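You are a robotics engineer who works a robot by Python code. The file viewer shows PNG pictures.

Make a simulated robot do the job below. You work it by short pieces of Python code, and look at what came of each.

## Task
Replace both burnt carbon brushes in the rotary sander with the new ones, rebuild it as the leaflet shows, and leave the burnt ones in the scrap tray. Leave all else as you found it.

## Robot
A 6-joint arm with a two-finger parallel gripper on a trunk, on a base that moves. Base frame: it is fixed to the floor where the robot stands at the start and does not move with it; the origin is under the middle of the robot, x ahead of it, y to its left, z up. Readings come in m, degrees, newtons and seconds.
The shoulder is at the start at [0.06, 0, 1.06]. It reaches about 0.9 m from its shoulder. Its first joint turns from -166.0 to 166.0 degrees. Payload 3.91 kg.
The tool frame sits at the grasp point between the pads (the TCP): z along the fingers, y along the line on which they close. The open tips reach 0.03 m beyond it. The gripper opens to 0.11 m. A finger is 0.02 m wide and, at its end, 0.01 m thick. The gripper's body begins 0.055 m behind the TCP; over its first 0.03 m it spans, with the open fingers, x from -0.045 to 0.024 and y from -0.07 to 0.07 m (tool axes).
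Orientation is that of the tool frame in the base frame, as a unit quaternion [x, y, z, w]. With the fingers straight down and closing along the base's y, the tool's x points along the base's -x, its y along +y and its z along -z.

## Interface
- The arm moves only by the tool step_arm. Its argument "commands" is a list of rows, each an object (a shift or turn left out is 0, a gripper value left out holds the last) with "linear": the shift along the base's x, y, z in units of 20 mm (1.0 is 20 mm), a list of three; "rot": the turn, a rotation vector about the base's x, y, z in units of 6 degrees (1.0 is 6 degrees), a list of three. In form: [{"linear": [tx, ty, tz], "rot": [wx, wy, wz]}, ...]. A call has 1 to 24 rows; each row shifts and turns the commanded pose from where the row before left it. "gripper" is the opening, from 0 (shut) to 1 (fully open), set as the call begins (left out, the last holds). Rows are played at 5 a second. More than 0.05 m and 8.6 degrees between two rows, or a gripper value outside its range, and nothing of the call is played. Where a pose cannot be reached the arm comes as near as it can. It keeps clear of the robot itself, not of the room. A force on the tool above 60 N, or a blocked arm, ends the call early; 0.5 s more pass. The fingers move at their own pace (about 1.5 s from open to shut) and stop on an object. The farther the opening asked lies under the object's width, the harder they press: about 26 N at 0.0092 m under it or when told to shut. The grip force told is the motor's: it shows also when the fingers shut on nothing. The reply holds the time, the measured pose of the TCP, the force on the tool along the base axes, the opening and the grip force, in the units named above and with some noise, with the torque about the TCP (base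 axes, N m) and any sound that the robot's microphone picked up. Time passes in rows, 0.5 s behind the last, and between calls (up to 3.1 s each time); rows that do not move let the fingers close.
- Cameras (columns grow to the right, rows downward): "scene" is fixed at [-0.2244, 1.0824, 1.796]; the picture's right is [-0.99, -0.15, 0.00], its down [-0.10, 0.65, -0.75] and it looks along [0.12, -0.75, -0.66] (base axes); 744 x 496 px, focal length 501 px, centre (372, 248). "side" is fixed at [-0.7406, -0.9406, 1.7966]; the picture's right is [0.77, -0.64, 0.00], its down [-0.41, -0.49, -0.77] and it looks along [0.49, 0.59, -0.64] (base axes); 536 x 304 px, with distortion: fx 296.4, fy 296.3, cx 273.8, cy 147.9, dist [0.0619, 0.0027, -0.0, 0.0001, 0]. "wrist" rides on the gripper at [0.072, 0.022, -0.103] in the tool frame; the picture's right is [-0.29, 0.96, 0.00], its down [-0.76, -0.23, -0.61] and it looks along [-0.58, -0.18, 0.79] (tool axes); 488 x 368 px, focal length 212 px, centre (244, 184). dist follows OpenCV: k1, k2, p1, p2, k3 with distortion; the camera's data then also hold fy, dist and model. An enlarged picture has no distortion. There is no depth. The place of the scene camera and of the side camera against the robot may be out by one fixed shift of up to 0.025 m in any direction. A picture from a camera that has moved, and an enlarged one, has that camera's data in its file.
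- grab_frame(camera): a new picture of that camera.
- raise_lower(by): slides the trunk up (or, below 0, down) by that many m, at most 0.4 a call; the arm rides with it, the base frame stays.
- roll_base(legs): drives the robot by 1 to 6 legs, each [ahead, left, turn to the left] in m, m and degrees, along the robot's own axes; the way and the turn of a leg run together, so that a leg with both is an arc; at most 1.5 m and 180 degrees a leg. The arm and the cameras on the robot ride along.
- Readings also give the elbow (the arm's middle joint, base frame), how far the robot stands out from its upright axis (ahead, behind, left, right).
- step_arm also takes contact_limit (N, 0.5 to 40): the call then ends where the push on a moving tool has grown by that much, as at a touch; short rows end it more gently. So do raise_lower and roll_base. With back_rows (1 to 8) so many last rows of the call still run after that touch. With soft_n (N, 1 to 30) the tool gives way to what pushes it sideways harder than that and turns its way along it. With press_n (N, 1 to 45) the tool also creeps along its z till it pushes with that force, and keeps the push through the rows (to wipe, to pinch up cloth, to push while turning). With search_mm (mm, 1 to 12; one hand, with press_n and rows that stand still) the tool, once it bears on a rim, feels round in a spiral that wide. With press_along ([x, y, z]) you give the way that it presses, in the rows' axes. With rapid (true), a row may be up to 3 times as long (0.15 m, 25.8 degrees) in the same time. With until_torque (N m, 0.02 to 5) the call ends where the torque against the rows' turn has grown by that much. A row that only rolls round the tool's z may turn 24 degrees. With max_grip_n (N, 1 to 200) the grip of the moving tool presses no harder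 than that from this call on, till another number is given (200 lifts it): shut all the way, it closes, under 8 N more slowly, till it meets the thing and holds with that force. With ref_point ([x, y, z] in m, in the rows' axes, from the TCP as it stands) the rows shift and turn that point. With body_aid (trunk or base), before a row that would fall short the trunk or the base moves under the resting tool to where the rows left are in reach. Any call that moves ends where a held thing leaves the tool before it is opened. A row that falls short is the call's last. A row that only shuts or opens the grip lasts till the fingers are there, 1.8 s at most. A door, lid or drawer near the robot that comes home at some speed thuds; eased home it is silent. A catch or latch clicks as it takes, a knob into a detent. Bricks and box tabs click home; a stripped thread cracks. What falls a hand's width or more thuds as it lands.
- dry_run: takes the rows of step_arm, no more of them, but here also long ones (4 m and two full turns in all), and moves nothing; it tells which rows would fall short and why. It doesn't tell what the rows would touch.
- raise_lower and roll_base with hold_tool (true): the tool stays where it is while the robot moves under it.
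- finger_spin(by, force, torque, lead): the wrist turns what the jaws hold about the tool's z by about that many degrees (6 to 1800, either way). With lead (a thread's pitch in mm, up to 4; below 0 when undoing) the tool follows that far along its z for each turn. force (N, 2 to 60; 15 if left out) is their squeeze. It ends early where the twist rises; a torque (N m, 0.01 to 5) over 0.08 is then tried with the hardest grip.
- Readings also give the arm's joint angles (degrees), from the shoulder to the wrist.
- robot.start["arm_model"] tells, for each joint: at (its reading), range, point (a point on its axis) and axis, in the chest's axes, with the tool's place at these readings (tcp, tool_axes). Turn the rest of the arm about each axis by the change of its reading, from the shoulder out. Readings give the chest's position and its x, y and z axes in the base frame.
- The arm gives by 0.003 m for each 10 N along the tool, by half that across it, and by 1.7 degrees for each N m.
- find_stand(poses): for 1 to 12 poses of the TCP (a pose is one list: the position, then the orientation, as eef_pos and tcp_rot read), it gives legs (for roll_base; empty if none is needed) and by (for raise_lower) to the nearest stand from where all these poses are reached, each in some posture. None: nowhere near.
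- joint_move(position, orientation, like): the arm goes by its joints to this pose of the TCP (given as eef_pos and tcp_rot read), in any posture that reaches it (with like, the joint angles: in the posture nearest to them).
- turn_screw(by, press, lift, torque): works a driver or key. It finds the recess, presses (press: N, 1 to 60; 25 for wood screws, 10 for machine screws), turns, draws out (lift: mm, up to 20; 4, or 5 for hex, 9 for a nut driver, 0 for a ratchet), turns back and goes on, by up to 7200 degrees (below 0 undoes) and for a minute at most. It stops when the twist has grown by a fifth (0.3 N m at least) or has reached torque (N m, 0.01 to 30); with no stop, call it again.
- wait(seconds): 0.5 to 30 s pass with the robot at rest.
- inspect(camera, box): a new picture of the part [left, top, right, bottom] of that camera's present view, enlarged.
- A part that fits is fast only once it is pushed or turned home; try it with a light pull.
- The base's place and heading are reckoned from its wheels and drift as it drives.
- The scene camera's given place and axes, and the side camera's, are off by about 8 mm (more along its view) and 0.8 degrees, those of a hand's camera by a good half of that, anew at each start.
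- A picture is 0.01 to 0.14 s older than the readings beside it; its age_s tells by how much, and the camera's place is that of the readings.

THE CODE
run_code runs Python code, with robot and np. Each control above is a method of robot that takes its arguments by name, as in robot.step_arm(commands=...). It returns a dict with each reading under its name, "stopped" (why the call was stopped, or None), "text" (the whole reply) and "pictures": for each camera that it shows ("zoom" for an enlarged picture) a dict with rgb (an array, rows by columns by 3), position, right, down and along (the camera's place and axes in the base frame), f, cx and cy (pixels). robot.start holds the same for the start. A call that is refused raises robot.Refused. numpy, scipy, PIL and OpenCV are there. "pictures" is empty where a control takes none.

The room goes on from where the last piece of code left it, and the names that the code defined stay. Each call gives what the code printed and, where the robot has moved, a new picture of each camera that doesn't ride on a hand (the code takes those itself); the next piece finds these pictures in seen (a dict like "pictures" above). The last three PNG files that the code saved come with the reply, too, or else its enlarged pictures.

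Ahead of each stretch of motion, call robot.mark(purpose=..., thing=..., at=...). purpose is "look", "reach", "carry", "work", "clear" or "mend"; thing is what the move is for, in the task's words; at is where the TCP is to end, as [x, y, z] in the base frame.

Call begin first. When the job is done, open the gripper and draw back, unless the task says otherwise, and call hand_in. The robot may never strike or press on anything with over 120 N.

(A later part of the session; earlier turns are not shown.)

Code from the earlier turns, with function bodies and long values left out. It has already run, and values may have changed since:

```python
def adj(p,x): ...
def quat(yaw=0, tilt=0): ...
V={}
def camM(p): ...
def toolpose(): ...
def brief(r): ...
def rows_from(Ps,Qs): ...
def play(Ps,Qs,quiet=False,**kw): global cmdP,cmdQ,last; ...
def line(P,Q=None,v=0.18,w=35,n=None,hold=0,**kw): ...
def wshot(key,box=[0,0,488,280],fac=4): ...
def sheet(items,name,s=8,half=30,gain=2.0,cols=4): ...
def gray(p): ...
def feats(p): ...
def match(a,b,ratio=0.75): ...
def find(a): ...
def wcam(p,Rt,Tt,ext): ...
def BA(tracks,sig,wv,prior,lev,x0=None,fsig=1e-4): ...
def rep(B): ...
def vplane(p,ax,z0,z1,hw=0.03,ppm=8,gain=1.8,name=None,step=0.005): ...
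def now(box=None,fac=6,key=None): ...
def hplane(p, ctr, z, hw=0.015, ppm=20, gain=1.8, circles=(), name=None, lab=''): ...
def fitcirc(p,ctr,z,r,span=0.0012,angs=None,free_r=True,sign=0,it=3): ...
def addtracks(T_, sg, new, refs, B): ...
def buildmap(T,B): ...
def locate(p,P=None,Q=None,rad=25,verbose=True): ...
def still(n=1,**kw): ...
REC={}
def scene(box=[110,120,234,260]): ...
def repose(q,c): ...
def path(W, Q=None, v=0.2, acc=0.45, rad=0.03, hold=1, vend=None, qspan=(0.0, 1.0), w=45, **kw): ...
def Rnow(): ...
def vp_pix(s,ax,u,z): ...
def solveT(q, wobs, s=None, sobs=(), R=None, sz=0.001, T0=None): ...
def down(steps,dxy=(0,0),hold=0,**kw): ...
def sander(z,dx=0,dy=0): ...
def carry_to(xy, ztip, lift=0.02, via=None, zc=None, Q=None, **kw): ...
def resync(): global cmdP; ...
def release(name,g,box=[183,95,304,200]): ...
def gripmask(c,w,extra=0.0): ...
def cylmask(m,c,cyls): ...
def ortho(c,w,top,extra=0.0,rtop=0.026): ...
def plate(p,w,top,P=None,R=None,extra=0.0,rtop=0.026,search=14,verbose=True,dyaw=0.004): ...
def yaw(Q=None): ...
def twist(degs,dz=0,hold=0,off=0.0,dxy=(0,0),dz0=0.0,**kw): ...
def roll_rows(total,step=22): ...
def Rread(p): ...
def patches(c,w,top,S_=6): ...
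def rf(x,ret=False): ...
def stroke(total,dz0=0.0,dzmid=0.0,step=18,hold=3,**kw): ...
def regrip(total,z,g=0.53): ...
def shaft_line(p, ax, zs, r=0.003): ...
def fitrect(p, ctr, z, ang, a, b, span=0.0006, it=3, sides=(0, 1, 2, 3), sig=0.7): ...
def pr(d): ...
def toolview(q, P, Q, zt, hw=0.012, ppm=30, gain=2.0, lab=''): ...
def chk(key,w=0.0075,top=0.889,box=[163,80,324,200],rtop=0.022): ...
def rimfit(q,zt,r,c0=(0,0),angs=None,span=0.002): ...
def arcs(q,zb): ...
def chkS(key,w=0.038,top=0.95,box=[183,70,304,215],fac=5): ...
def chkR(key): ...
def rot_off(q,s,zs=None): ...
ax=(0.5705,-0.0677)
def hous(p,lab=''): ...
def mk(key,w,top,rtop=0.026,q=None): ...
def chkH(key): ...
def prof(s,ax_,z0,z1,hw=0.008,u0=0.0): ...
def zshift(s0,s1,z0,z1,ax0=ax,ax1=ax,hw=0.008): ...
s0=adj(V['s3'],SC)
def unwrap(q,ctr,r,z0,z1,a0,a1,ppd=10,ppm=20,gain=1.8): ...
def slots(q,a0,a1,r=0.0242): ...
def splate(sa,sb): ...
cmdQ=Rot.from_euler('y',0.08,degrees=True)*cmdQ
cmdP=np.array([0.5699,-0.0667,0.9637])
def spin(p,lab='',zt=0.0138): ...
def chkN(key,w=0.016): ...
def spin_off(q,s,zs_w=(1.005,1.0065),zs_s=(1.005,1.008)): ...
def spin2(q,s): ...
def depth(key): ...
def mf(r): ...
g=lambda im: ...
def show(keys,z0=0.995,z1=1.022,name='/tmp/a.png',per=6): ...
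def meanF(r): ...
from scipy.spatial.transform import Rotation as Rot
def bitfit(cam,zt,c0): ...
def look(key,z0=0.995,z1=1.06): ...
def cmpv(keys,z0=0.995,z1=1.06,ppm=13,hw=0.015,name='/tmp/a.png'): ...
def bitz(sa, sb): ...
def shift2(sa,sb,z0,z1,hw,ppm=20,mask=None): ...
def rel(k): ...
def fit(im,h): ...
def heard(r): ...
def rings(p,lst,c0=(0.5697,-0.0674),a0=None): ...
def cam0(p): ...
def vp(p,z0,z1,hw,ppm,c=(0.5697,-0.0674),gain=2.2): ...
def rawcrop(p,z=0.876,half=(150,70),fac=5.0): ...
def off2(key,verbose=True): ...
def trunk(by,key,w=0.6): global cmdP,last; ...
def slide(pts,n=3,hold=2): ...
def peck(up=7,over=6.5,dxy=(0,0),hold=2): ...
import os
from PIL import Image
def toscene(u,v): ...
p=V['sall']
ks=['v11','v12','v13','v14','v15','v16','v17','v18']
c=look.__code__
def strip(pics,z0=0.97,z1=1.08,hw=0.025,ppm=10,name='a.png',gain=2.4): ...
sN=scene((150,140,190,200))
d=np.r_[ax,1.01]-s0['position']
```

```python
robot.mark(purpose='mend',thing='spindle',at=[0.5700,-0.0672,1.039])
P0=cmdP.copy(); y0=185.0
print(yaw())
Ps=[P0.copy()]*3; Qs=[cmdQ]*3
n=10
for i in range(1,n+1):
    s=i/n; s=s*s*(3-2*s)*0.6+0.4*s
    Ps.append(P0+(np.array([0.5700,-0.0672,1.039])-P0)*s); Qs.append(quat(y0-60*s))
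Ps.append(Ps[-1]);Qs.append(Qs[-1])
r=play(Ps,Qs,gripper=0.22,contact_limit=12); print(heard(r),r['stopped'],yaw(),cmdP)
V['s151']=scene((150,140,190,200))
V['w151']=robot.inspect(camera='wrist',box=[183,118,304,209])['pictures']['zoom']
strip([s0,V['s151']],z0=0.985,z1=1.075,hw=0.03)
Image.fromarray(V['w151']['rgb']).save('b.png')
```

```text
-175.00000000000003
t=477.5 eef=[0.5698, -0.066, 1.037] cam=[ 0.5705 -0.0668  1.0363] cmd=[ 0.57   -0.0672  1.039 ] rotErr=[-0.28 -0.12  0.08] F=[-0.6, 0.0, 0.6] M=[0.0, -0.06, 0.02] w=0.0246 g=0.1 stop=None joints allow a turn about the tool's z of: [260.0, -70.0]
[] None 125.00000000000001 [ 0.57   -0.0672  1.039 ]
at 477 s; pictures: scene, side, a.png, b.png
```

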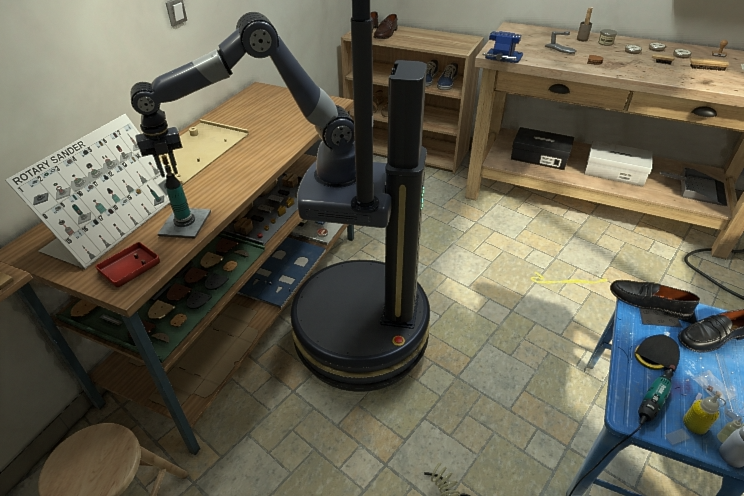

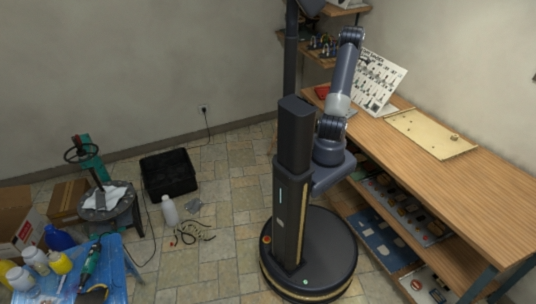

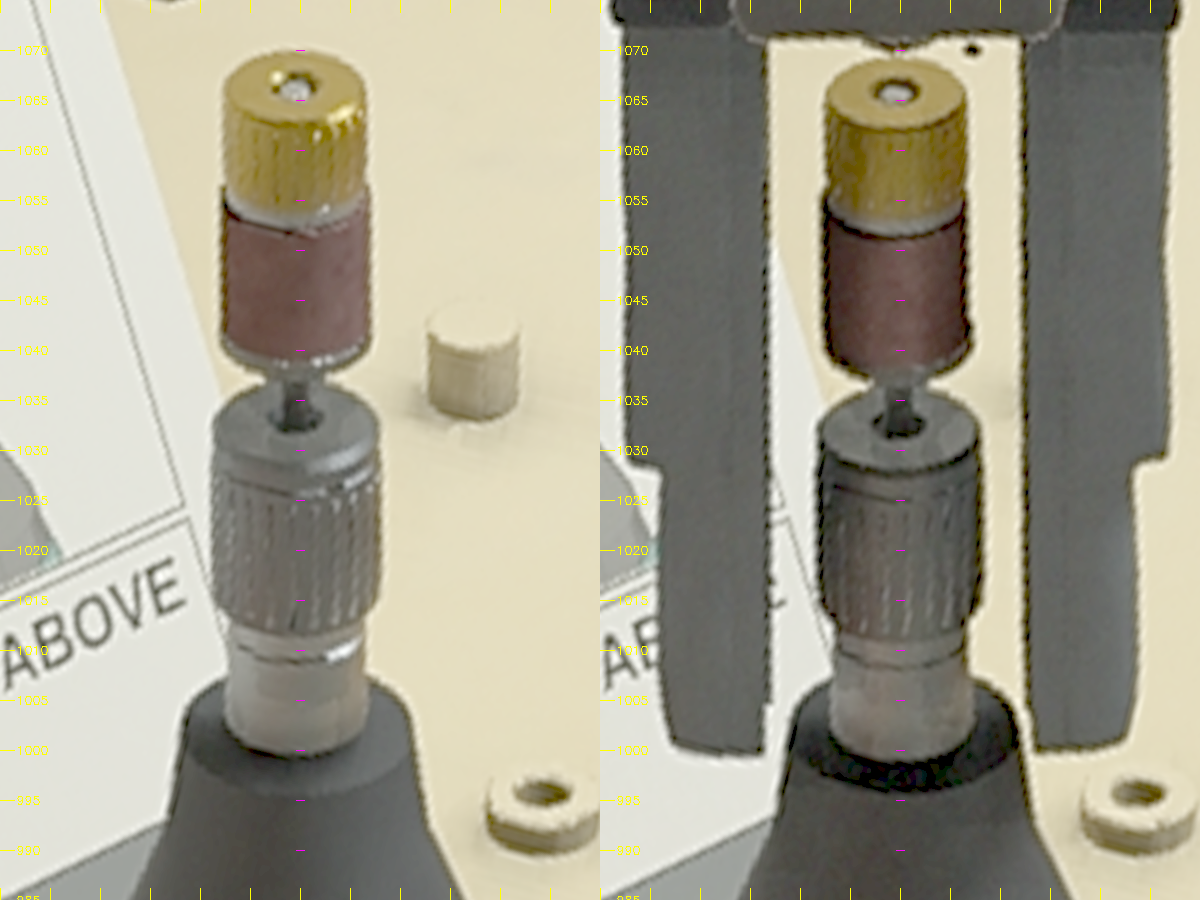

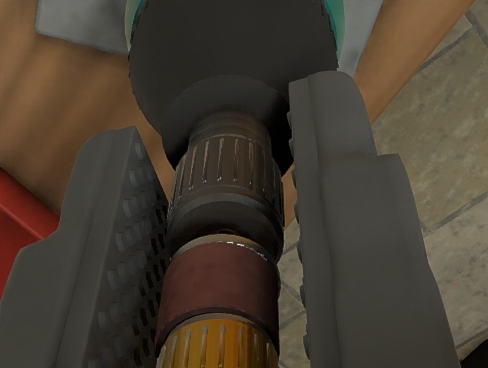

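```python
import cv2
def vp(p,u0,u1,z0,z1,ppm=20):
    c=np.r_[ax,1.02]; d=c-p['position']; d[2]=0; d/=np.linalg.norm(d); U=np.cross(d,[0,0,1.0])
    us=np.arange(u0*ppm,u1*ppm)/ppm/1000; zs=(z1-np.arange((z1-z0)*ppm)/ppm)/1000
    uu,zz=np.meshgrid(us,zs); X=np.r_[ax,0]+uu[...,None]*U+zz[...,None]*np.array([0,0,1.0]); D=X-p['position']
    w=D@p['along']; x=p['cx']+p['f']*(D@p['right'])/w-0.5; y=p['cy']+p['f']*(D@p['down'])/w-0.5
    return cv2.remap(p['rgb'].astype(np.float32),x.astype(np.float32),y.astype(np.float32),cv2.INTER_CUBIC)
def shot(key,n=3):
    ps=[robot.inspect(camera='scene',box=[110,120,234,202])['pictures']['zoom'] if False else scene((150,140,190,200)) for _ in range(n)]
    p=dict(ps[0]); p['rgb']=np.mean([q['rgb'] for q in ps],0).round().astype(np.uint8); V['s'+key]=p; return p
def mt(ref,p,box,m=(6,6),ppm=20):
    u0,u1,z0,z1=box
    a=vp(ref,u0,u1,z0,z1).mean(2); b=vp(p,u0-m[0],u1+m[0],z0-m[1],z1+m[1]).mean(2)
    a=np.sqrt(np.maximum(a,0)); b=np.sqrt(np.maximum(b,0))
    c=cv2.matchTemplate(b,a,cv2.TM_CCOEFF_NORMED); i,j=np.unravel_index(c.argmax(),c.shape)
    return np.array([j/ppm-m[0],m[1]-i/ppm,c.max()])
REF=shot('151')
def meas(key,n=3):
    p=shot(key,n)
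    fl=mt(REF,p,(-30,-21,1023,1034)); fr=mt(REF,p,(21,29,1024,1035)); bt=mt(REF,p,(-5,5,1058,1068),(3,4)); nt=mt(REF,p,(-5,5,1024,1037),(3,4)); sp=mt(REF,p,(-5,5,997,1013),(3,3))
    no=mt(REF,p,(-26,26,962,992),(2,2))
    print(key,'fingerL',fl.round(2),'fingerR',fr.round(2),'nose',no.round(2),'\n    bit',bt.round(2),'nut',nt.round(2),'spindle',sp.round(2))
    return dict(fl=fl,fr=fr,no=no,bt=bt,nt=nt,sp=sp)
for b in [(-5,5,1058,1068),(-5,5,1024,1037),(-5,5,997,1013),(-26,26,962,992)]: print('s0 vs REF',mt(REF,s0,b,(3,3)).round(2))
M={}; M['151']=meas('151b')
Uv=np.array([-0.823,-0.568,0])
robot.mark(purpose='mend',thing='spindle',at=[0.5695,-0.0675,1.034])
P0=cmdP.copy(); Ps=[P0+Uv*0.0003,P0+Uv*0.0006,P0+Uv*0.0006]+[P0+Uv*0.0006-np.array([0,0,0.001*i]) for i in range(1,8)]
r=play(Ps,[cmdQ]*len(Ps),gripper=0.152,contact_limit=5); print(heard(r),r['stopped'])
if r['stopped']: resync()
print(cmdP)
M['152']=meas('152'); strip([REF,V['s152']],z0=0.985,z1=1.075,hw=0.03)
```

```text
s0 vs REF [0.1  0.35 0.63]
s0 vs REF [-0.45  0.65  0.76]
s0 vs REF [-1.55  0.85  0.83]
s0 vs REF [-0.6  -0.15  0.98]
151b fingerL [0. 0. 1.] fingerR [0. 0. 1.] nose [0. 0. 1.] 
    bit [0. 0. 1.] nut [0. 0. 1.] spindle [0. 0. 1.]
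t=480.1 eef=[0.5693, -0.067, 1.0341] cam=[ 0.5702 -0.0674  1.0346] cmd=[ 0.5695 -0.0675  1.032 ] rotErr=[-0.19 -0.21  0.14] F=[-0.4, -0.6, 0.0] M=[-0.01, 0.01, 0.0] w=0.0169 g=0.5 stop=stopped in row 10: the force on the tool changed by as much as was asked; the commanded pose now lies on the row's line, as far along as the tool got joints allow a turn about the tool's z of: [260.0, -70.0] | stopped in row 10: the force on the tool changed by as much as was asked; the commanded pose now lies on the row's line, as far along as the tool got
[] stopped in row 10: the force on the tool changed by as much as was asked; the commanded pose now lies on the row's line, as far along as the tool got
resync z [ 0.5695 -0.0675  1.0339]
[ 0.5695 -0.0675  1.0339]
152 fingerL [ 5.55 -2.3   0.92] fingerR [-2.25 -2.45  0.99] nose [0. 0. 1.] 
    bit [1.55 0.55 0.87] nut [1.45 0.35 0.94] spindle [1.75 0.3  0.88]
at 480 s; pictures: scene, side, a.png
```

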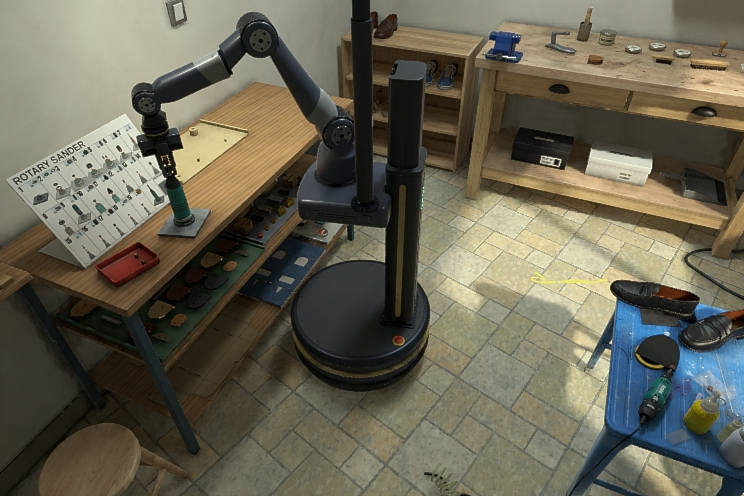

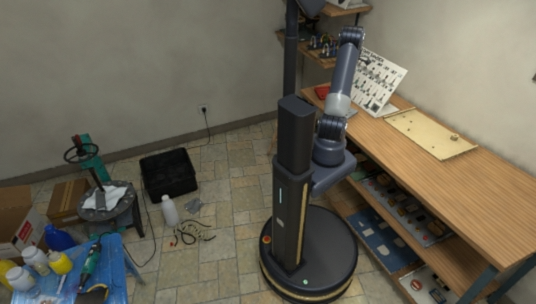

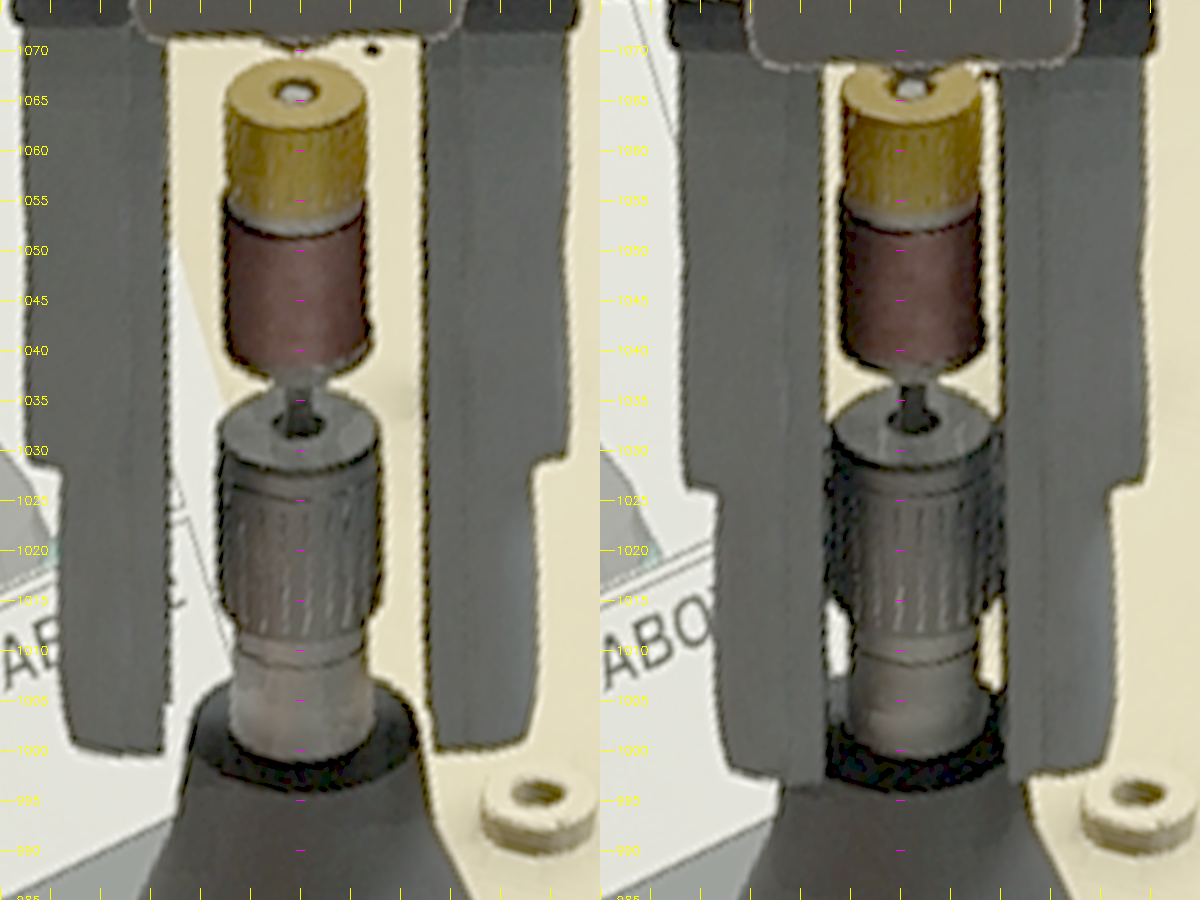

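```python
robot.mark(purpose='mend',thing='spindle',at=[0.5700,-0.0672,1.033])
P0=cmdP.copy()-Uv*0.0007
Z=np.array([0,0,0.001])
Ps=[P0,P0,P0-Z*1,P0-Z*2.5,P0-Z*4]+[P0-Z*4]*3
r=play(Ps,[cmdQ]*len(Ps)); print(heard(r),meanF(r))
M['153a']=meas('153a')
P0=cmdP.copy(); Ps=[P0-Z*2,P0-Z*4,P0-Z*6]+[P0-Z*6]*3
r=play(Ps,[cmdQ]*len(Ps)); print(heard(r),meanF(r))
M['153b']=meas('153b'); strip([V['s153a'],V['s153b']],z0=0.985,z1=1.075,hw=0.03)
```

```text
t=481.7 eef=[0.5701, -0.0672, 1.0344] cam=[ 0.569  -0.0688  1.0342] cmd=[ 0.5701 -0.0671  1.0299] rotErr=[-0.27 -0.15  0.2 ] F=[-2.6, -0.5, 10.6] M=[-0.01, 0.08, -0.02] w=0.0166 g=0.6 stop=None mean force: [-2.5, -0.29, 10.04] | joints allow a turn about the tool's z of: [260.0, -70.0]
[] [-2.5  -0.29 10.04]
153a fingerL [ 4.95 -2.3   0.92] fingerR [-2.85 -2.4   1.  ] nose [0. 0. 1.] 
    bit [0.95 0.7  0.86] nut [0.75 0.5  0.94] spindle [0.8  0.5  0.88]
t=483.0 eef=[0.57, -0.0673, 1.0344] cam=[ 0.5693 -0.0678  1.0344] cmd=[ 0.5701 -0.0671  1.0239] rotErr=[-0.01 -0.2   0.19] F=[-1.2, 0.0, 21.7] M=[0.01, 0.03, 0.05] w=0.0166 g=0.6 stop=None mean force: [-0.51, -0.09, 20.53] | joints allow a turn about the tool's z of: [260.0, -70.0]
[] [-0.51 -0.09 20.53]
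153b fingerL [ 5.05 -2.25  0.92] fingerR [-2.8  -2.55  1.  ] nose [0. 0. 1.] 
    bit [1.2  0.75 0.87] nut [0.9  0.6  0.92] spindle [0.85 0.5  0.87]
at 483 s; pictures: scene, side, a.png
```

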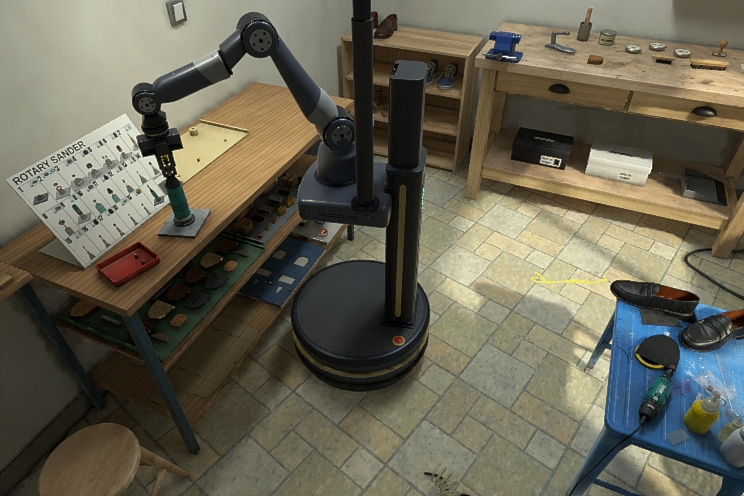

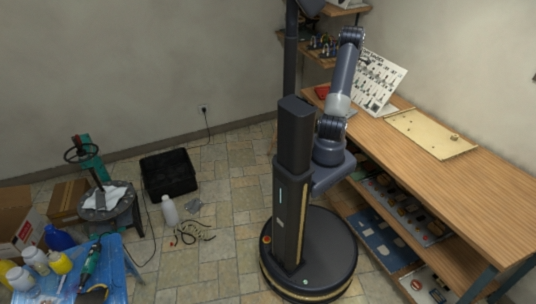

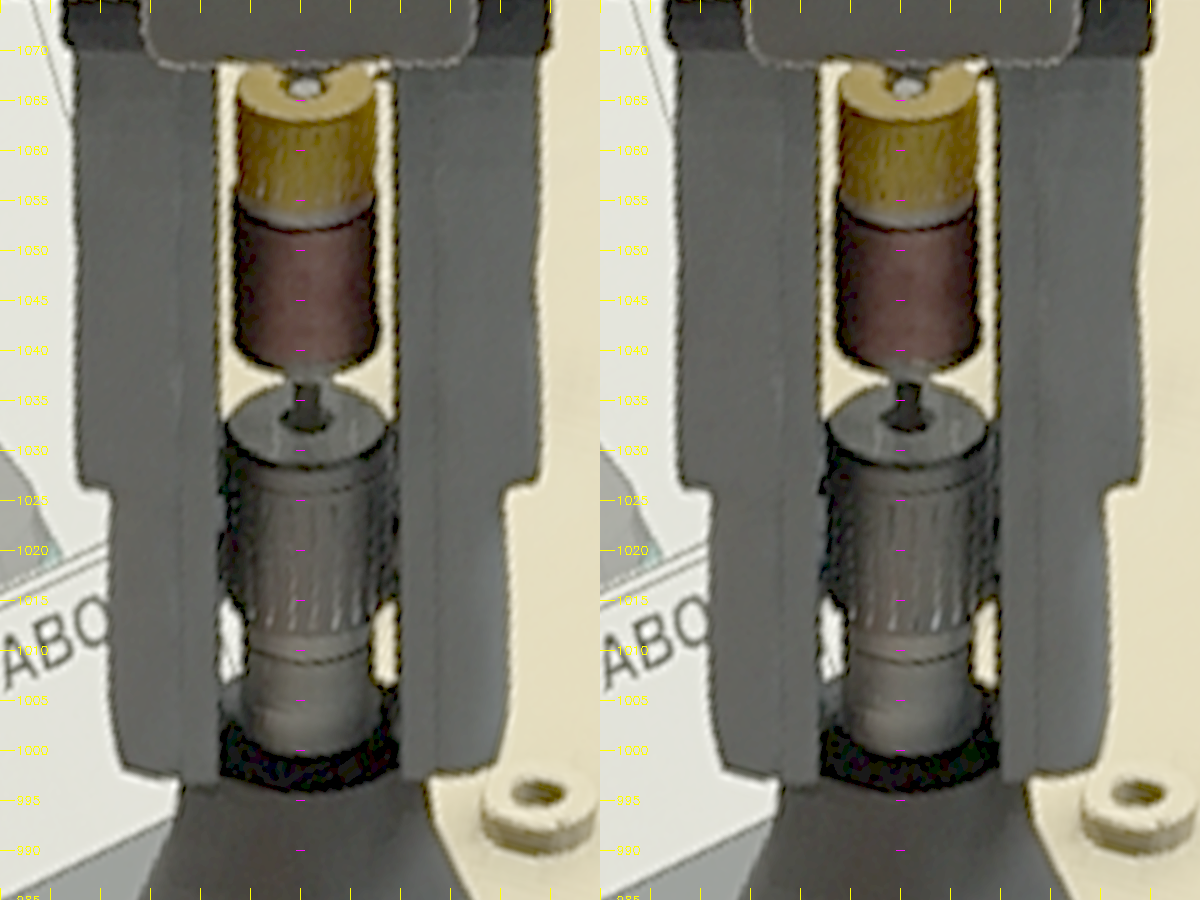

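```python
def wshot2(key,n=3,box=[183,118,304,209]):
    ps=[robot.inspect(camera='wrist',box=box)['pictures']['zoom'] for _ in range(n)]
    p=dict(ps[0]); p['rgb']=np.mean([q['rgb'] for q in ps],0).round().astype(np.uint8); V['w'+key]=p; return p
p=wshot2('153b'); print(p['f'],p['rgb'].shape)
def toolvp(p,u0=-16,u1=16,z0=-42,z1=12,ppm=20):
    # vertical plane x=0 of the tool, fixed in the picture; z up, from the TCP
    c=np.array([0.072,0.022,-0.103]); R=np.array([-0.29,0.96,0.0]); Dn=np.array([-0.76,-0.23,-0.61]); A=np.array([-0.58,-0.18,0.79])
    us=np.arange(u0*ppm,u1*ppm)/ppm/1000; zs=(z1-np.arange((z1-z0)*ppm)/ppm)/1000
    uu,zz=np.meshgrid(us,zs); X=np.stack([0*uu,uu,-zz],-1)-c
    w=X@A; x=p['cx']+p['f']*(X@R)/w-0.5; y=p['cy']+p['f']*(X@Dn)/w-0.5
    return cv2.remap(p['rgb'].astype(np.float32),x.astype(np.float32),y.astype(np.float32),cv2.INTER_CUBIC)
def gam(a,gg=2.2): return (255*np.clip(a/255*1.6,0,1)**(1/gg)).astype(np.uint8)
Image.fromarray(np.hstack([gam(toolvp(V[k],z0=-60,z1=10,ppm=14)) for k in ('w151','w153b')])).save('a.png')
Image.fromarray(np.hstack([cv2.resize(gam(V[k]['rgb']),None,fx=1.6,fy=1.6,interpolation=cv2.INTER_CUBIC) for k in ('w151','w153b')])).save('b.png')
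```

```text
855.7 (368, 488, 3)
at 483 s; pictures: a.png, b.png
```

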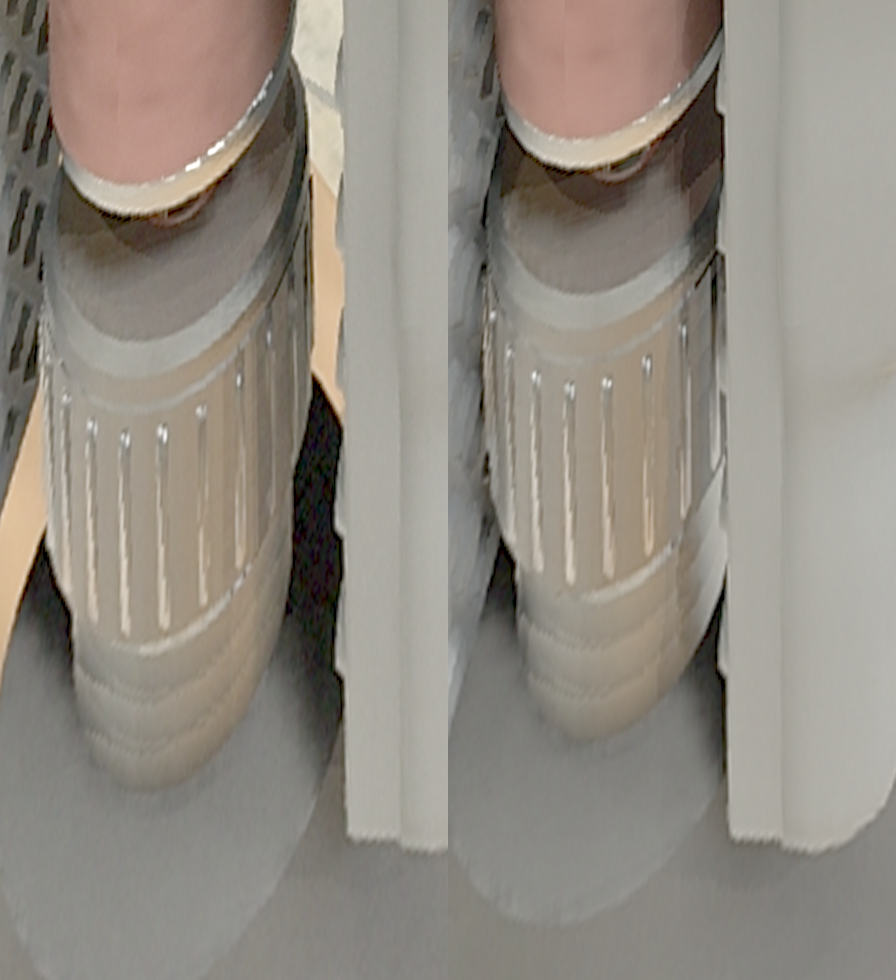

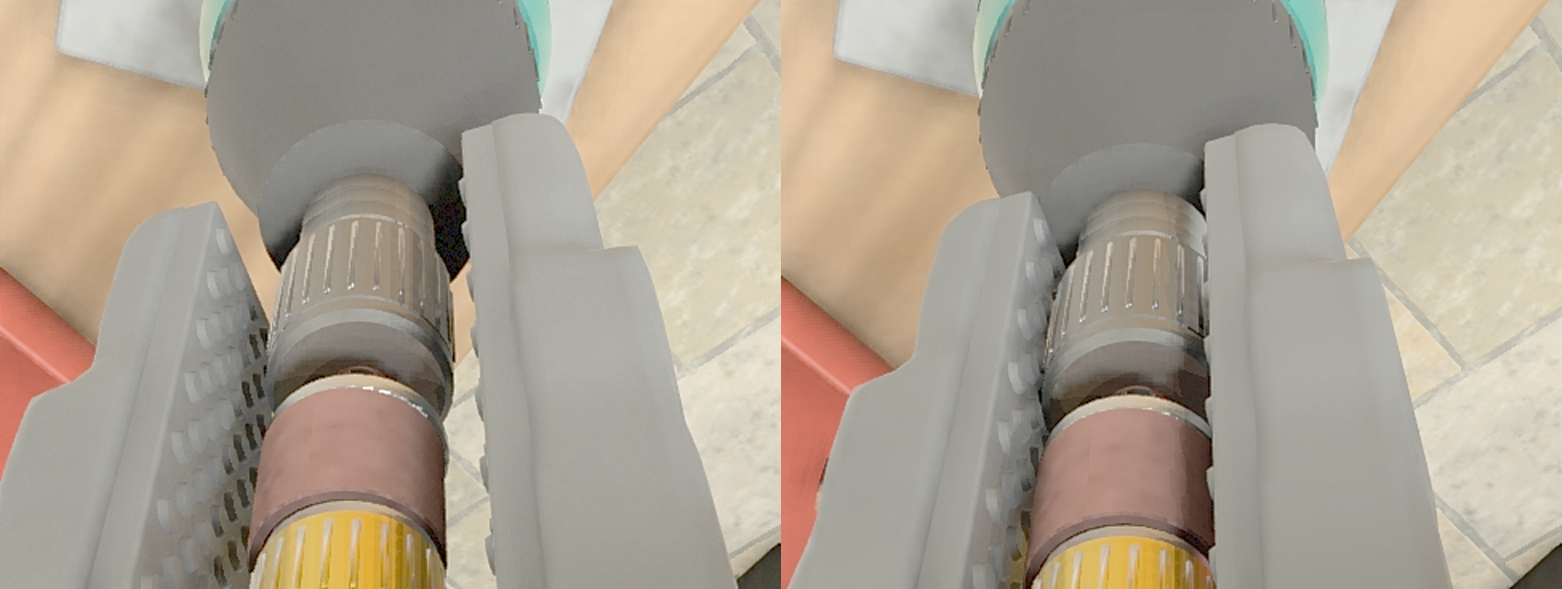

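```python
robot.mark(purpose='work',thing='spindle',at=[0.5710,-0.0665,1.034])
r=still(4,gripper=0.0); print(heard(r),meanF(r))
M['154a']=meas('154a')
Av=np.array([0.568,-0.823,0.0])
PB=cmdP.copy(); QB=cmdQ
def rockpose(th,side=-1,P=None,Q=None):
    P=PB if P is None else P; Q=QB if Q is None else Q
    piv=P+side*0.01135*Uv-np.array([0,0,0.032])
    axis=np.cross([0,0,1.0],side*Uv); Rr=Rot.from_rotvec(axis/np.linalg.norm(axis)*np.radians(th))
    return piv+Rr.apply(P-piv), Rr*Q
print(rockpose(3)[0]-PB)
ths=list(np.linspace(0.25,3,12))+[3]*3
r=play([rockpose(t)[0] for t in ths],[rockpose(t)[1] for t in ths]); print(heard(r),meanF(r))
M['154b']=meas('154b'); wshot2('154b'); strip([V['s154a'],V['s154b']],z0=0.985,z1=1.075,hw=0.03)
```

```text
t=484.2 eef=[0.5699, -0.0675, 1.0344] cam=[ 0.57   -0.0688  1.0336] cmd=[ 0.5701 -0.0671  1.0239] rotErr=[ 0.2  -0.46  0.19] F=[-1.2, -0.1, 19.7] M=[-0.06, 0.08, 0.01] w=0.0161 g=22.6 stop=None mean force: [-0.67, -0.15, 20.59] | joints allow a turn about the tool's z of: [260.0, -70.0]
[] [-0.67 -0.15 20.59]
154a fingerL [ 5.55 -2.15  0.92] fingerR [-2.9 -2.6  1. ] nose [0. 0. 1.] 
    bit [1.55 0.8  0.87] nut [1.1  0.6  0.92] spindle [1.1  0.5  0.87]
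[0.0014 0.001  0.0006]
t=487.3 eef=[0.5703, -0.0674, 1.0348] cam=[ 0.5708 -0.0675  1.0345] cmd=[ 0.5715 -0.0662  1.0245] rotErr=[ 0.32 -0.51  0.22] F=[-1.3, -0.9, 22.5] M=[0.12, -0.11, 0.0] w=0.0158 g=22.3 stop=None mean force: [-1.47, -1.12, 23.19] | joints allow a turn about the tool's z of: [260.0, -70.0]
[] [-1.47 -1.12 23.19]
154b fingerL [ 4.15 -2.95  0.9 ] fingerR [-4.4  -1.25  0.97] nose [0. 0. 1.] 
    bit [-1.8   1.    0.88] nut [-0.5   0.8   0.91] spindle [0.7  0.85 0.85]
at 487 s; pictures: scene, side, a.png
```

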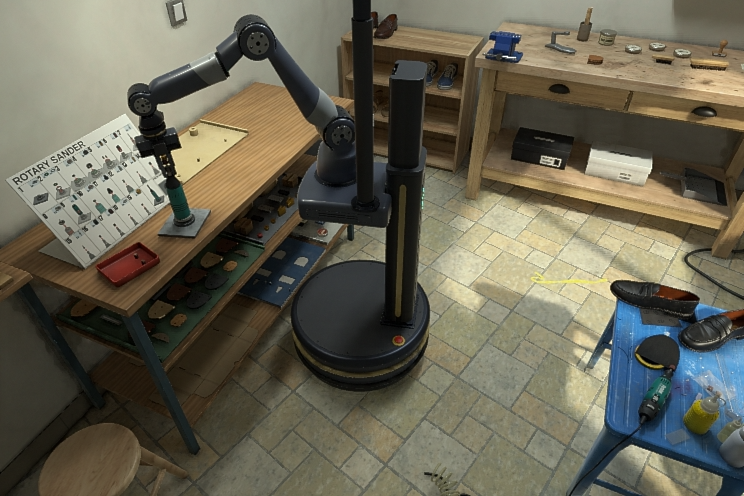

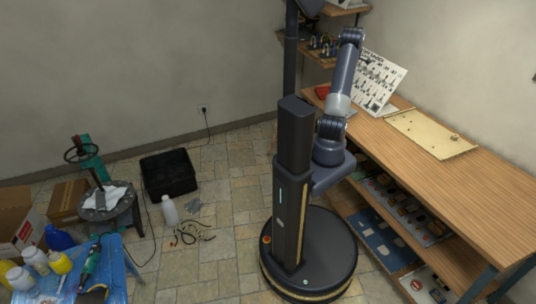

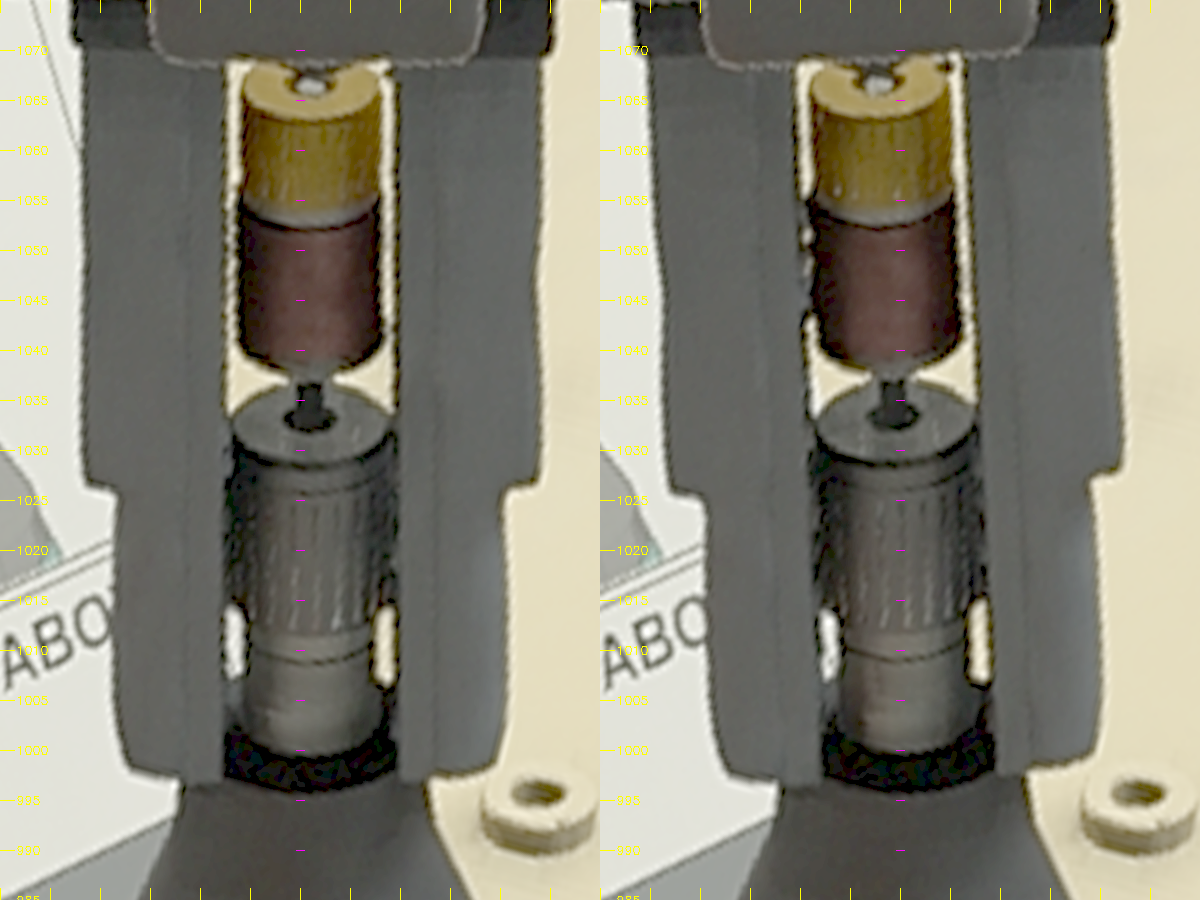

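```python
robot.mark(purpose='work',thing='spindle',at=[0.5701,-0.0671,1.034])
P3,Q3=rockpose(3)
ups=[5,10,13,15,15,14,13,12,11,10,9,8,7,6,5,4,4,4]
r=play([P3+Z*k for k in ups],[Q3]*len(ups)); print(heard(r),meanF(r))
M['155a']=meas('155a')
if not heard(r):
    ths=list(np.linspace(2.7,0,10))+[0]*3
    r=play([rockpose(t)[0]+Z*4 for t in ths],[rockpose(t)[1] for t in ths]); print(heard(r),meanF(r))
    M['155b']=meas('155b'); strip([V['s155a'],V['s155b']],z0=0.985,z1=1.075,hw=0.03)
```

```text
t=491.0 eef=[0.57, -0.0673, 1.0352] cam=[ 0.5703 -0.0675  1.0342] cmd=[ 0.5715 -0.0662  1.0285] rotErr=[ 0.2  -0.3   0.14] F=[-2.4, -1.5, 13.7] M=[0.07, -0.04, -0.02] w=0.0158 g=22.5 stop=None mean force: [-3.72, -0.95, 14.67] | joints allow a turn about the tool's z of: [260.0, -70.0]
[] [-3.72 -0.95 14.67]
155a fingerL [ 4.3 -2.8  0.9] fingerR [-4.3  -0.85  0.97] nose [0. 0. 1.] 
    bit [-1.8   1.35  0.87] nut [-0.35  1.15  0.9 ] spindle [1.   0.95 0.85]
t=493.7 eef=[0.5699, -0.0679, 1.0344] cam=[ 0.5693 -0.0674  1.0343] cmd=[ 0.5701 -0.0671  1.0279] rotErr=[ 0.16 -0.23  0.04] F=[-2.9, -4.0, 12.9] M=[-0.07, 0.05, 0.01] w=0.0158 g=22.9 stop=None mean force: [-2.76, -2.9, 13.69] | joints allow a turn about the tool's z of: [260.0, -70.0]
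[] [-2.76 -2.9  13.69]
155b fingerL [ 5.7  -2.25  0.92] fingerR [-2.8 -2.5  1. ] nose [0. 0. 1.] 
    bit [1.5  0.8  0.87] nut [1.2  0.55 0.91] spindle [1.3  0.4  0.86]
at 494 s; pictures: scene, side, a.png
```

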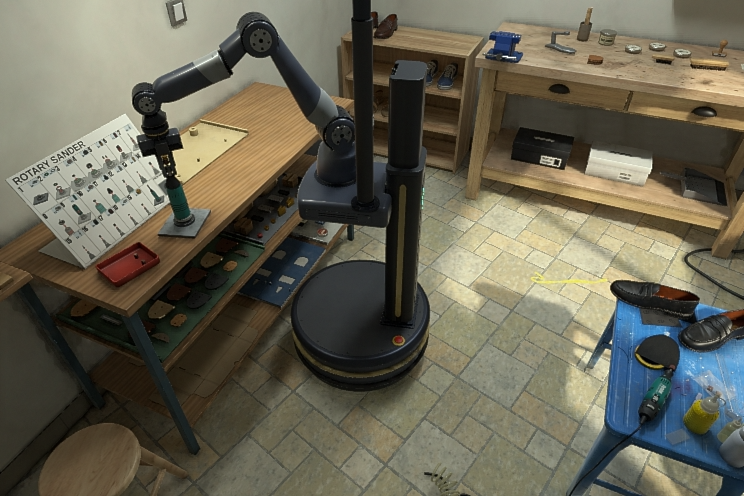

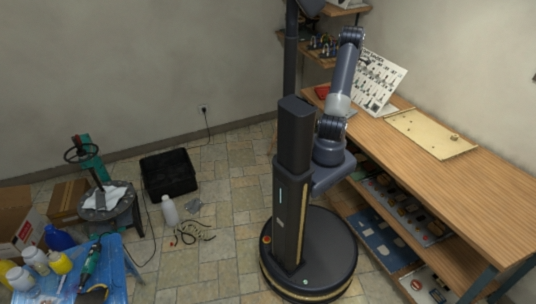

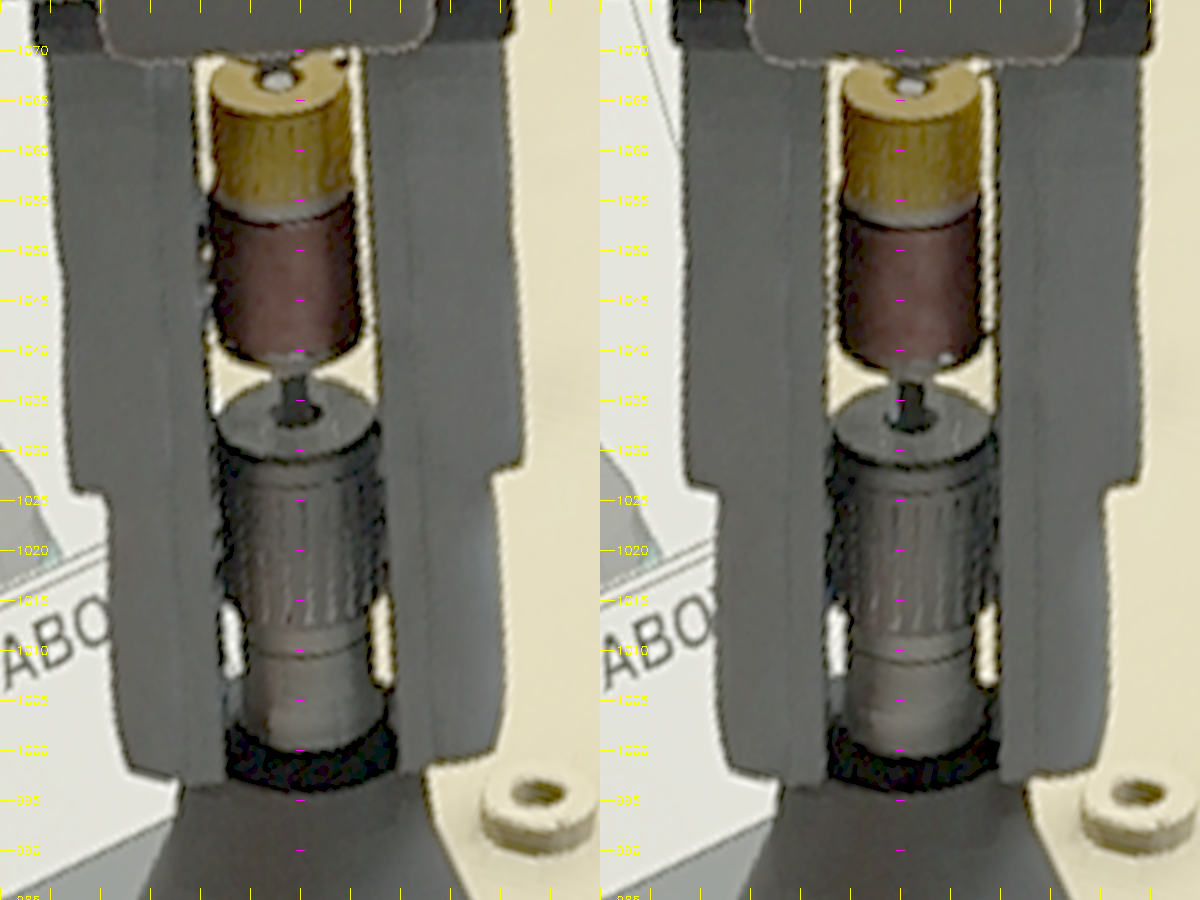

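```python
import json,re
fs=sorted([f for f in os.listdir('pics') if f.endswith('.json')],key=lambda f:int(f.split('_')[0]))
print(len(fs)); print(json.load(open('pics/'+fs[5])))
out=[]
for f in fs:
    n=int(f.split('_')[0])
    if n>230: break
    j=json.load(open('pics/'+f))
    pos=j.get('position')
    if f.endswith('side.json'): continue
    out.append(f"{f[:-5]}:{'S' if pos[1]>1 else np.round(np.array(pos)*1000).astype(int).tolist()}"+(f"({round(j['cx'])},{round(j['cy'])})" if 'zoom' in f else ''))
print(' '.join(out))
```

```text
4673
{'position': [-0.2244, 1.0824, 1.796], 'right': [-0.988, -0.1543, 0.0], 'down': [-0.1014, 0.6489, -0.7541], 'along': [0.1164, -0.7451, -0.6568], 'f': 1462.3, 'cx': 1085.4, 'cy': 417.2, 'age_s': 0.025}
000_wrist:[323, -25, 1386] 000_scene:S 001_scene:S 002_zoom:S(1085,417) 003_zoom:S(1238,487) 004_zoom:S(1292,788) 005_zoom:S(2460,714) 006_zoom:S(1950,856) 007_zoom:S(2136,391) 008_wrist:[323, -25, 1386] 009_zoom:[-741, -941, 1797](-98,412) 010_zoom:[-741, -941, 1797](-370,216) 011_zoom:S(1512,590) 012_zoom:[323, -25, 1386](197,344) 013_zoom:[-741, -941, 1797](-190,456) 014_zoom:S(1362,830) 015_zoom:[323, -25, 1386](566,116) 016_zoom:[-741, -941, 1797](-468,226) 017_scene:S 018_zoom:S(2232,1040) 019_zoom:S(1734,1040) 020_zoom:S(1236,1040) 021_zoom:S(2232,614) 022_zoom:S(1734,614) 023_zoom:S(1236,614) 024_zoom:S(2232,188) 025_zoom:S(1734,188) 026_zoom:S(1236,188) 028_zoom:[-741, -941, 1797](-128,893) 029_zoom:[-741, -941, 1797](-581,891) 030_zoom:[-741, -941, 1797](-1012,878) 031_zoom:[-741, -941, 1797](-128,683) 032_zoom:[-741, -941, 1797](-582,682) 033_zoom:[-741, -941, 1797](-1021,676) 034_zoom:[-741, -941, 1797](-129,473) 035_zoom:[-741, -941, 1797](-586,474) 036_zoom:[-741, -941, 1797](-1034,472) 037_zoom:[-741, -941, 1797](-129,268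) 038_zoom:[-741, -941, 1797](-591,269) 039_zoom:[-741, -941, 1797](-1046,269) 040_zoom:[-741, -941, 1797](-129,55) 041_zoom:[-741, -941, 1797](-590,55) 042_zoom:[-741, -941, 1797](-1046,54) 043_wrist:[323, -25, 1386] 044_zoom:[323, -25, 1386](736,456) 045_zoom:[323, -25, 1386](420,456) 046_zoom:[323, -25, 1386](100,456) 047_zoom:[323, -25, 1386](-216,456) 048_zoom:[323, -25, 1386](736,280) 049_zoom:[323, -25, 1386](420,280) 050_zoom:[323, -25, 1386](100,280) 051_zoom:[323, -25, 1386](-216,280) 052_zoom:[323, -25, 1386](736,104) 053_zoom:[323, -25, 1386](420,104) 054_zoom:[323, -25, 1386](100,104) 055_zoom:[323, -25, 1386](-216,104) 056_scene:S 057_zoom:S(1392,1488) 058_zoom:S(1392,1488) 059_zoom:S(1392,1268) 060_zoom:S(1392,1268) 061_scene:S 062_zoom:S(996,234) 063_zoom:S(720,234) 064_zoom:S(996,-6) 065_zoom:S(720,-6) 066_zoom:S(996,-248) 067_zoom:S(720,-248) 069_zoom:[-741, -941, 1797](255,73) 070_zoom:[-741, -941, 1797](-55,72) 071_zoom:[-741, -941, 1797](-361,72) 072_zoom:[-741, -941, 1797](255,-122) 073_zoom:[-741, -941, 1797](-56,-124) 074_zoom:[-741, -941, 1797](-358,-122) 075_zoom:[-741, -941, 1797](255,-317) 076_zoom:[-741, -941, 1797](-57,-320) 077_zoom:[-741, -941, 1797](-356,-313) 078_wrist:[323, -25, 1386] 079_wrist:[323, -25, 1386] 080_wrist:[323, -25, 1386] 081_wrist:[323, -25, 1386] 082_wrist:[323, -25, 1386] 083_wrist:[323, -25, 1386] 085_scene:S 094_scene:S 096_wrist:[386, -355, 1387] 097_zoom:[386, -355, 1387](976,736) 098_zoom:[386, -355, 1387](608,736) 099_zoom:[386, -355, 1387](244,736) 100_zoom:[386, -355, 1387](-120,736) 101_zoom:[386, -355, 1387](-488,736) 102_zoom:[386, -355, 1387](976,484) 103_zoom:[386, -355, 1387](608,484) 104_zoom:[386, -355, 1387](244,484) 105_zoom:[386, -355, 1387](-120,484) 106_zoom:[386, -355, 1387](-488,484) 107_zoom:[386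, -355, 1387](976,236) 108_zoom:[386, -355, 1387](608,236) 109_zoom:[386, -355, 1387](244,236) 110_zoom:[386, -355, 1387](-120,236) 111_zoom:[386, -355, 1387](-488,236) 112_zoom:[386, -355, 1387](976,-16) 113_zoom:[386, -355, 1387](608,-16) 114_zoom:[386, -355, 1387](244,-16) 115_zoom:[386, -355, 1387](-120,-16) 116_zoom:[386, -355, 1387](-488,-16) 117_scene:S 118_wrist:[386, -355, 1387] 120_wrist:[458, -149, 1292] 121_wrist:[458, -149, 1292] 122_zoom:[458, -149, 1292](976,736) 123_zoom:[458, -149, 1292](608,736) 124_zoom:[458, -149, 1292](244,736) 125_zoom:[458, -149, 1292](-120,736) 126_zoom:[458, -149, 1292](-488,736) 127_zoom:[458, -149, 1292](976,484) 128_zoom:[458, -149, 1292](608,484) 129_zoom:[458, -149, 1292](244,484) 130_zoom:[458, -149, 1292](-120,484) 131_zoom:[458, -149, 1292](-488,484) 132_zoom:[458, -149, 1292](976,236) 133_zoom:[458, -149, 1292](608,236) 134_zoom:[458, -149, 1292](244,236) 135_zoom:[458, -149, 1292](-120,236) 136_zoom:[458, -149, 1292](-488,236) 137_zoom:[458, -149, 1292](976,-16) 138_zoom:[458, -149, 1292](608,-16) 139_zoom:[458, -149, 1292](244,-16) 140_zoom:[458, -149, 1292](-120,-16) 141_zoom:[458, -149, 1292](-488,-16) 142_scene:S 143_wrist:[458, -149, 1292] 144_wrist:[458, -149, 1292] 145_wrist:[458, -149, 1292] 146_scene:S 147_zoom:S(1452,1370) 148_zoom:S(1452,1370) 149_zoom:S(1452,1058) 150_zoom:S(1452,1058) 151_zoom:S(1452,740) 152_zoom:S(1452,740) 153_zoom:S(1452,428) 154_zoom:S(1452,428) 156_wrist:[495, -38, 1229] 157_wrist:[495, -38, 1229] 158_zoom:[495, -38, 1229](976,736) 159_zoom:[495, -38, 1229](608,736) 160_zoom:[495, -38, 1229](244,736) 161_zoom:[495, -38, 1229](-120,736) 162_zoom:[495, -38, 1229](-488,736) 163_zoom:[495, -38, 1229](976,484) 164_zoom:[495, -38, 1229](608,484) 165_zoom:[495, -38, 1229](244,484) 166_zoom:[495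, -38, 1229](-120,484) 167_zoom:[495, -38, 1229](-488,484) 168_zoom:[495, -38, 1229](976,236) 169_zoom:[495, -38, 1229](608,236) 170_zoom:[495, -38, 1229](244,236) 171_zoom:[495, -38, 1229](-120,236) 172_zoom:[495, -38, 1229](-488,236) 173_zoom:[495, -38, 1229](976,-16) 174_zoom:[495, -38, 1229](608,-16) 175_zoom:[495, -38, 1229](244,-16) 176_zoom:[495, -38, 1229](-120,-16) 177_zoom:[495, -38, 1229](-488,-16) 178_scene:S 179_zoom:S(1572,1130) 180_zoom:S(1572,1130) 181_zoom:S(1572,776) 182_zoom:S(1572,776) 183_zoom:S(1572,428) 184_zoom:S(1572,428) 185_scene:S 186_zoom:[495, -38, 1229](240,290) 188_wrist:[500, -48, 1176] 189_wrist:[500, -48, 1176] 190_zoom:[500, -48, 1176](336,496) 191_zoom:[500, -48, 1176](144,496) 192_zoom:[500, -48, 1176](336,280) 193_zoom:[500, -48, 1176](144,280) 194_zoom:[500, -48, 1176](336,64) 195_zoom:[500, -48, 1176](144,64) 196_scene:S 197_wrist:[500, -48, 1176] 198_zoom:[500, -48, 1176](976,736) 199_zoom:[500, -48, 1176](608,736) 200_zoom:[500, -48, 1176](244,736) 201_zoom:[500, -48, 1176](-120,736) 202_zoom:[500, -48, 1176](-488,736) 203_zoom:[500, -48, 1176](976,484) 204_zoom:[500, -48, 1176](608,484) 205_zoom:[500, -48, 1176](244,484) 206_zoom:[500, -48, 1176](-120,484) 207_zoom:[500, -48, 1176](-488,484) 208_zoom:[500, -48, 1176](976,236) 209_zoom:[500, -48, 1176](608,236) 210_zoom:[500, -48, 1176](244,236) 211_zoom:[500, -48, 1176](-120,236) 212_zoom:[500, -48, 1176](-488,236) 213_zoom:[500, -48, 1176](976,-16) 214_zoom:[500, -48, 1176](608,-16) 215_zoom:[500, -48, 1176](244,-16) 216_zoom:[500, -48, 1176](-120,-16) 217_zoom:[500, -48, 1176](-488,-16) 218_scene:S 219_zoom:S(1572,1130) 220_zoom:S(1572,1130) 221_zoom:S(1572,776) 222_zoom:S(1572,776) 223_zoom:S(1572,428) 224_zoom:S(1572,428) 226_wrist:[497, -46, 1175] 227_wrist:[497, -46, 1175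] 228_zoom:[497, -46, 1175](976,736) 229_zoom:[497, -46, 1175](608,736) 230_zoom:[497, -46, 1175](244,736)
at 494 s; pictures: none, as the robot has not moved
```

```python
def loadp(n):
    j=json.load(open(f'pics/{n}.json')); p={k:(np.array(v) if isinstance(v,list) else v) for k,v in j.items()}; p['rgb']=np.array(Image.open(f'pics/{n}.png').convert('RGB')); return p
def covers(j,X):
    D=np.array(X)-np.array(j['position']); w=D@np.array(j['along']); x=j['cx']+j['f']*(D@np.array(j['right']))/w; y=j['cy']+j['f']*(D@np.array(j['down']))/w
    return 30<x<714 and 25<y<470
out=[];lastw=None
for f in fs:
    n=int(f.split('_')[0])
    if n<186: continue
    if n>520: break
    j=json.load(open('pics/'+f)); pos=j['position']
    if f.endswith('side.json'): continue
    if f.endswith('wrist.json'):
        w=np.round(np.array(pos)*1000).astype(int).tolist()
        if w!=lastw: out.append(f"\n{n} W{w}")
        lastw=w
    elif pos[1]>1 and 'zoom' in f and covers(j,[0.57,-0.067,1.008]): out.append(f"{n}z")
    elif 'scene' in f: out.append(f"{n}s")
print(' '.join(out))
```

```text
188 W[500, -48, 1176] 196s 218s 221z 222z 
226 W[497, -46, 1175] 248s 
250 W[497, -46, 1176] 273z 274s 
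276 W[499, -46, 1181] 282z 283s 285s 286z 287z 290s 
292 W[499, -45, 1185] 293s 294z 295z 303s 
305 W[498, -44, 1190] 306s 307z 308z 316s 
318 W[499, -44, 1217] 336s 337z 338z 339z 340z 348s 
350 W[610, -408, 1012] 377s 380z 381z 382s 
386 W[609, -407, 1007] 392s 395z 396z 397s 
399 W[608, -406, 992] 405s 408z 409z 410s 
412 W[610, -405, 992] 418s 421z 422z 
424 W[497, -47, 1152] 447s 450z 451z 452s 
454 W[499, -46, 1151] 
461 W[498, -46, 1157] 467s 468z 469z 472s 
474 W[498, -46, 1160] 480s 481z 482z 485s 
487 W[499, -47, 1172] 510s 511z 512z 515s 
517 W[504, -395, 970] 
519 W[503, -395, 965] 520s
at 494 s; pictures: none, as the robot has not moved
```

```python
def strip2(ns,name,z0=0.99,z1=1.04,hw=0.016,ppm=12):
    ims=[]
    for n in ns:
        p=loadp(f'{n}_zoom'); 
        for k in ('position','right','down','along'): p[k]=s0[k]
        a=vplane(p,ax,z0,z1,hw=hw,ppm=ppm,gain=2.4); cv2.putText(a,str(n),(100,30),0,0.8,(255,0,0),2); ims.append(a)
    Image.fromarray(np.hstack(ims)).save(name)
print(loadp('221_zoom')['f'],loadp('221_zoom')['cx'],s0['cx'],s0['cy'])
strip2([221,273,282,294,307],'a.png'); strip2([337,380,450,468,481],'b.png'); strip2([511],'c.png')
```

```text
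3007.1 1572.0 1572.0 1128.0
at 494 s; pictures: a.png, b.png, c.png
```

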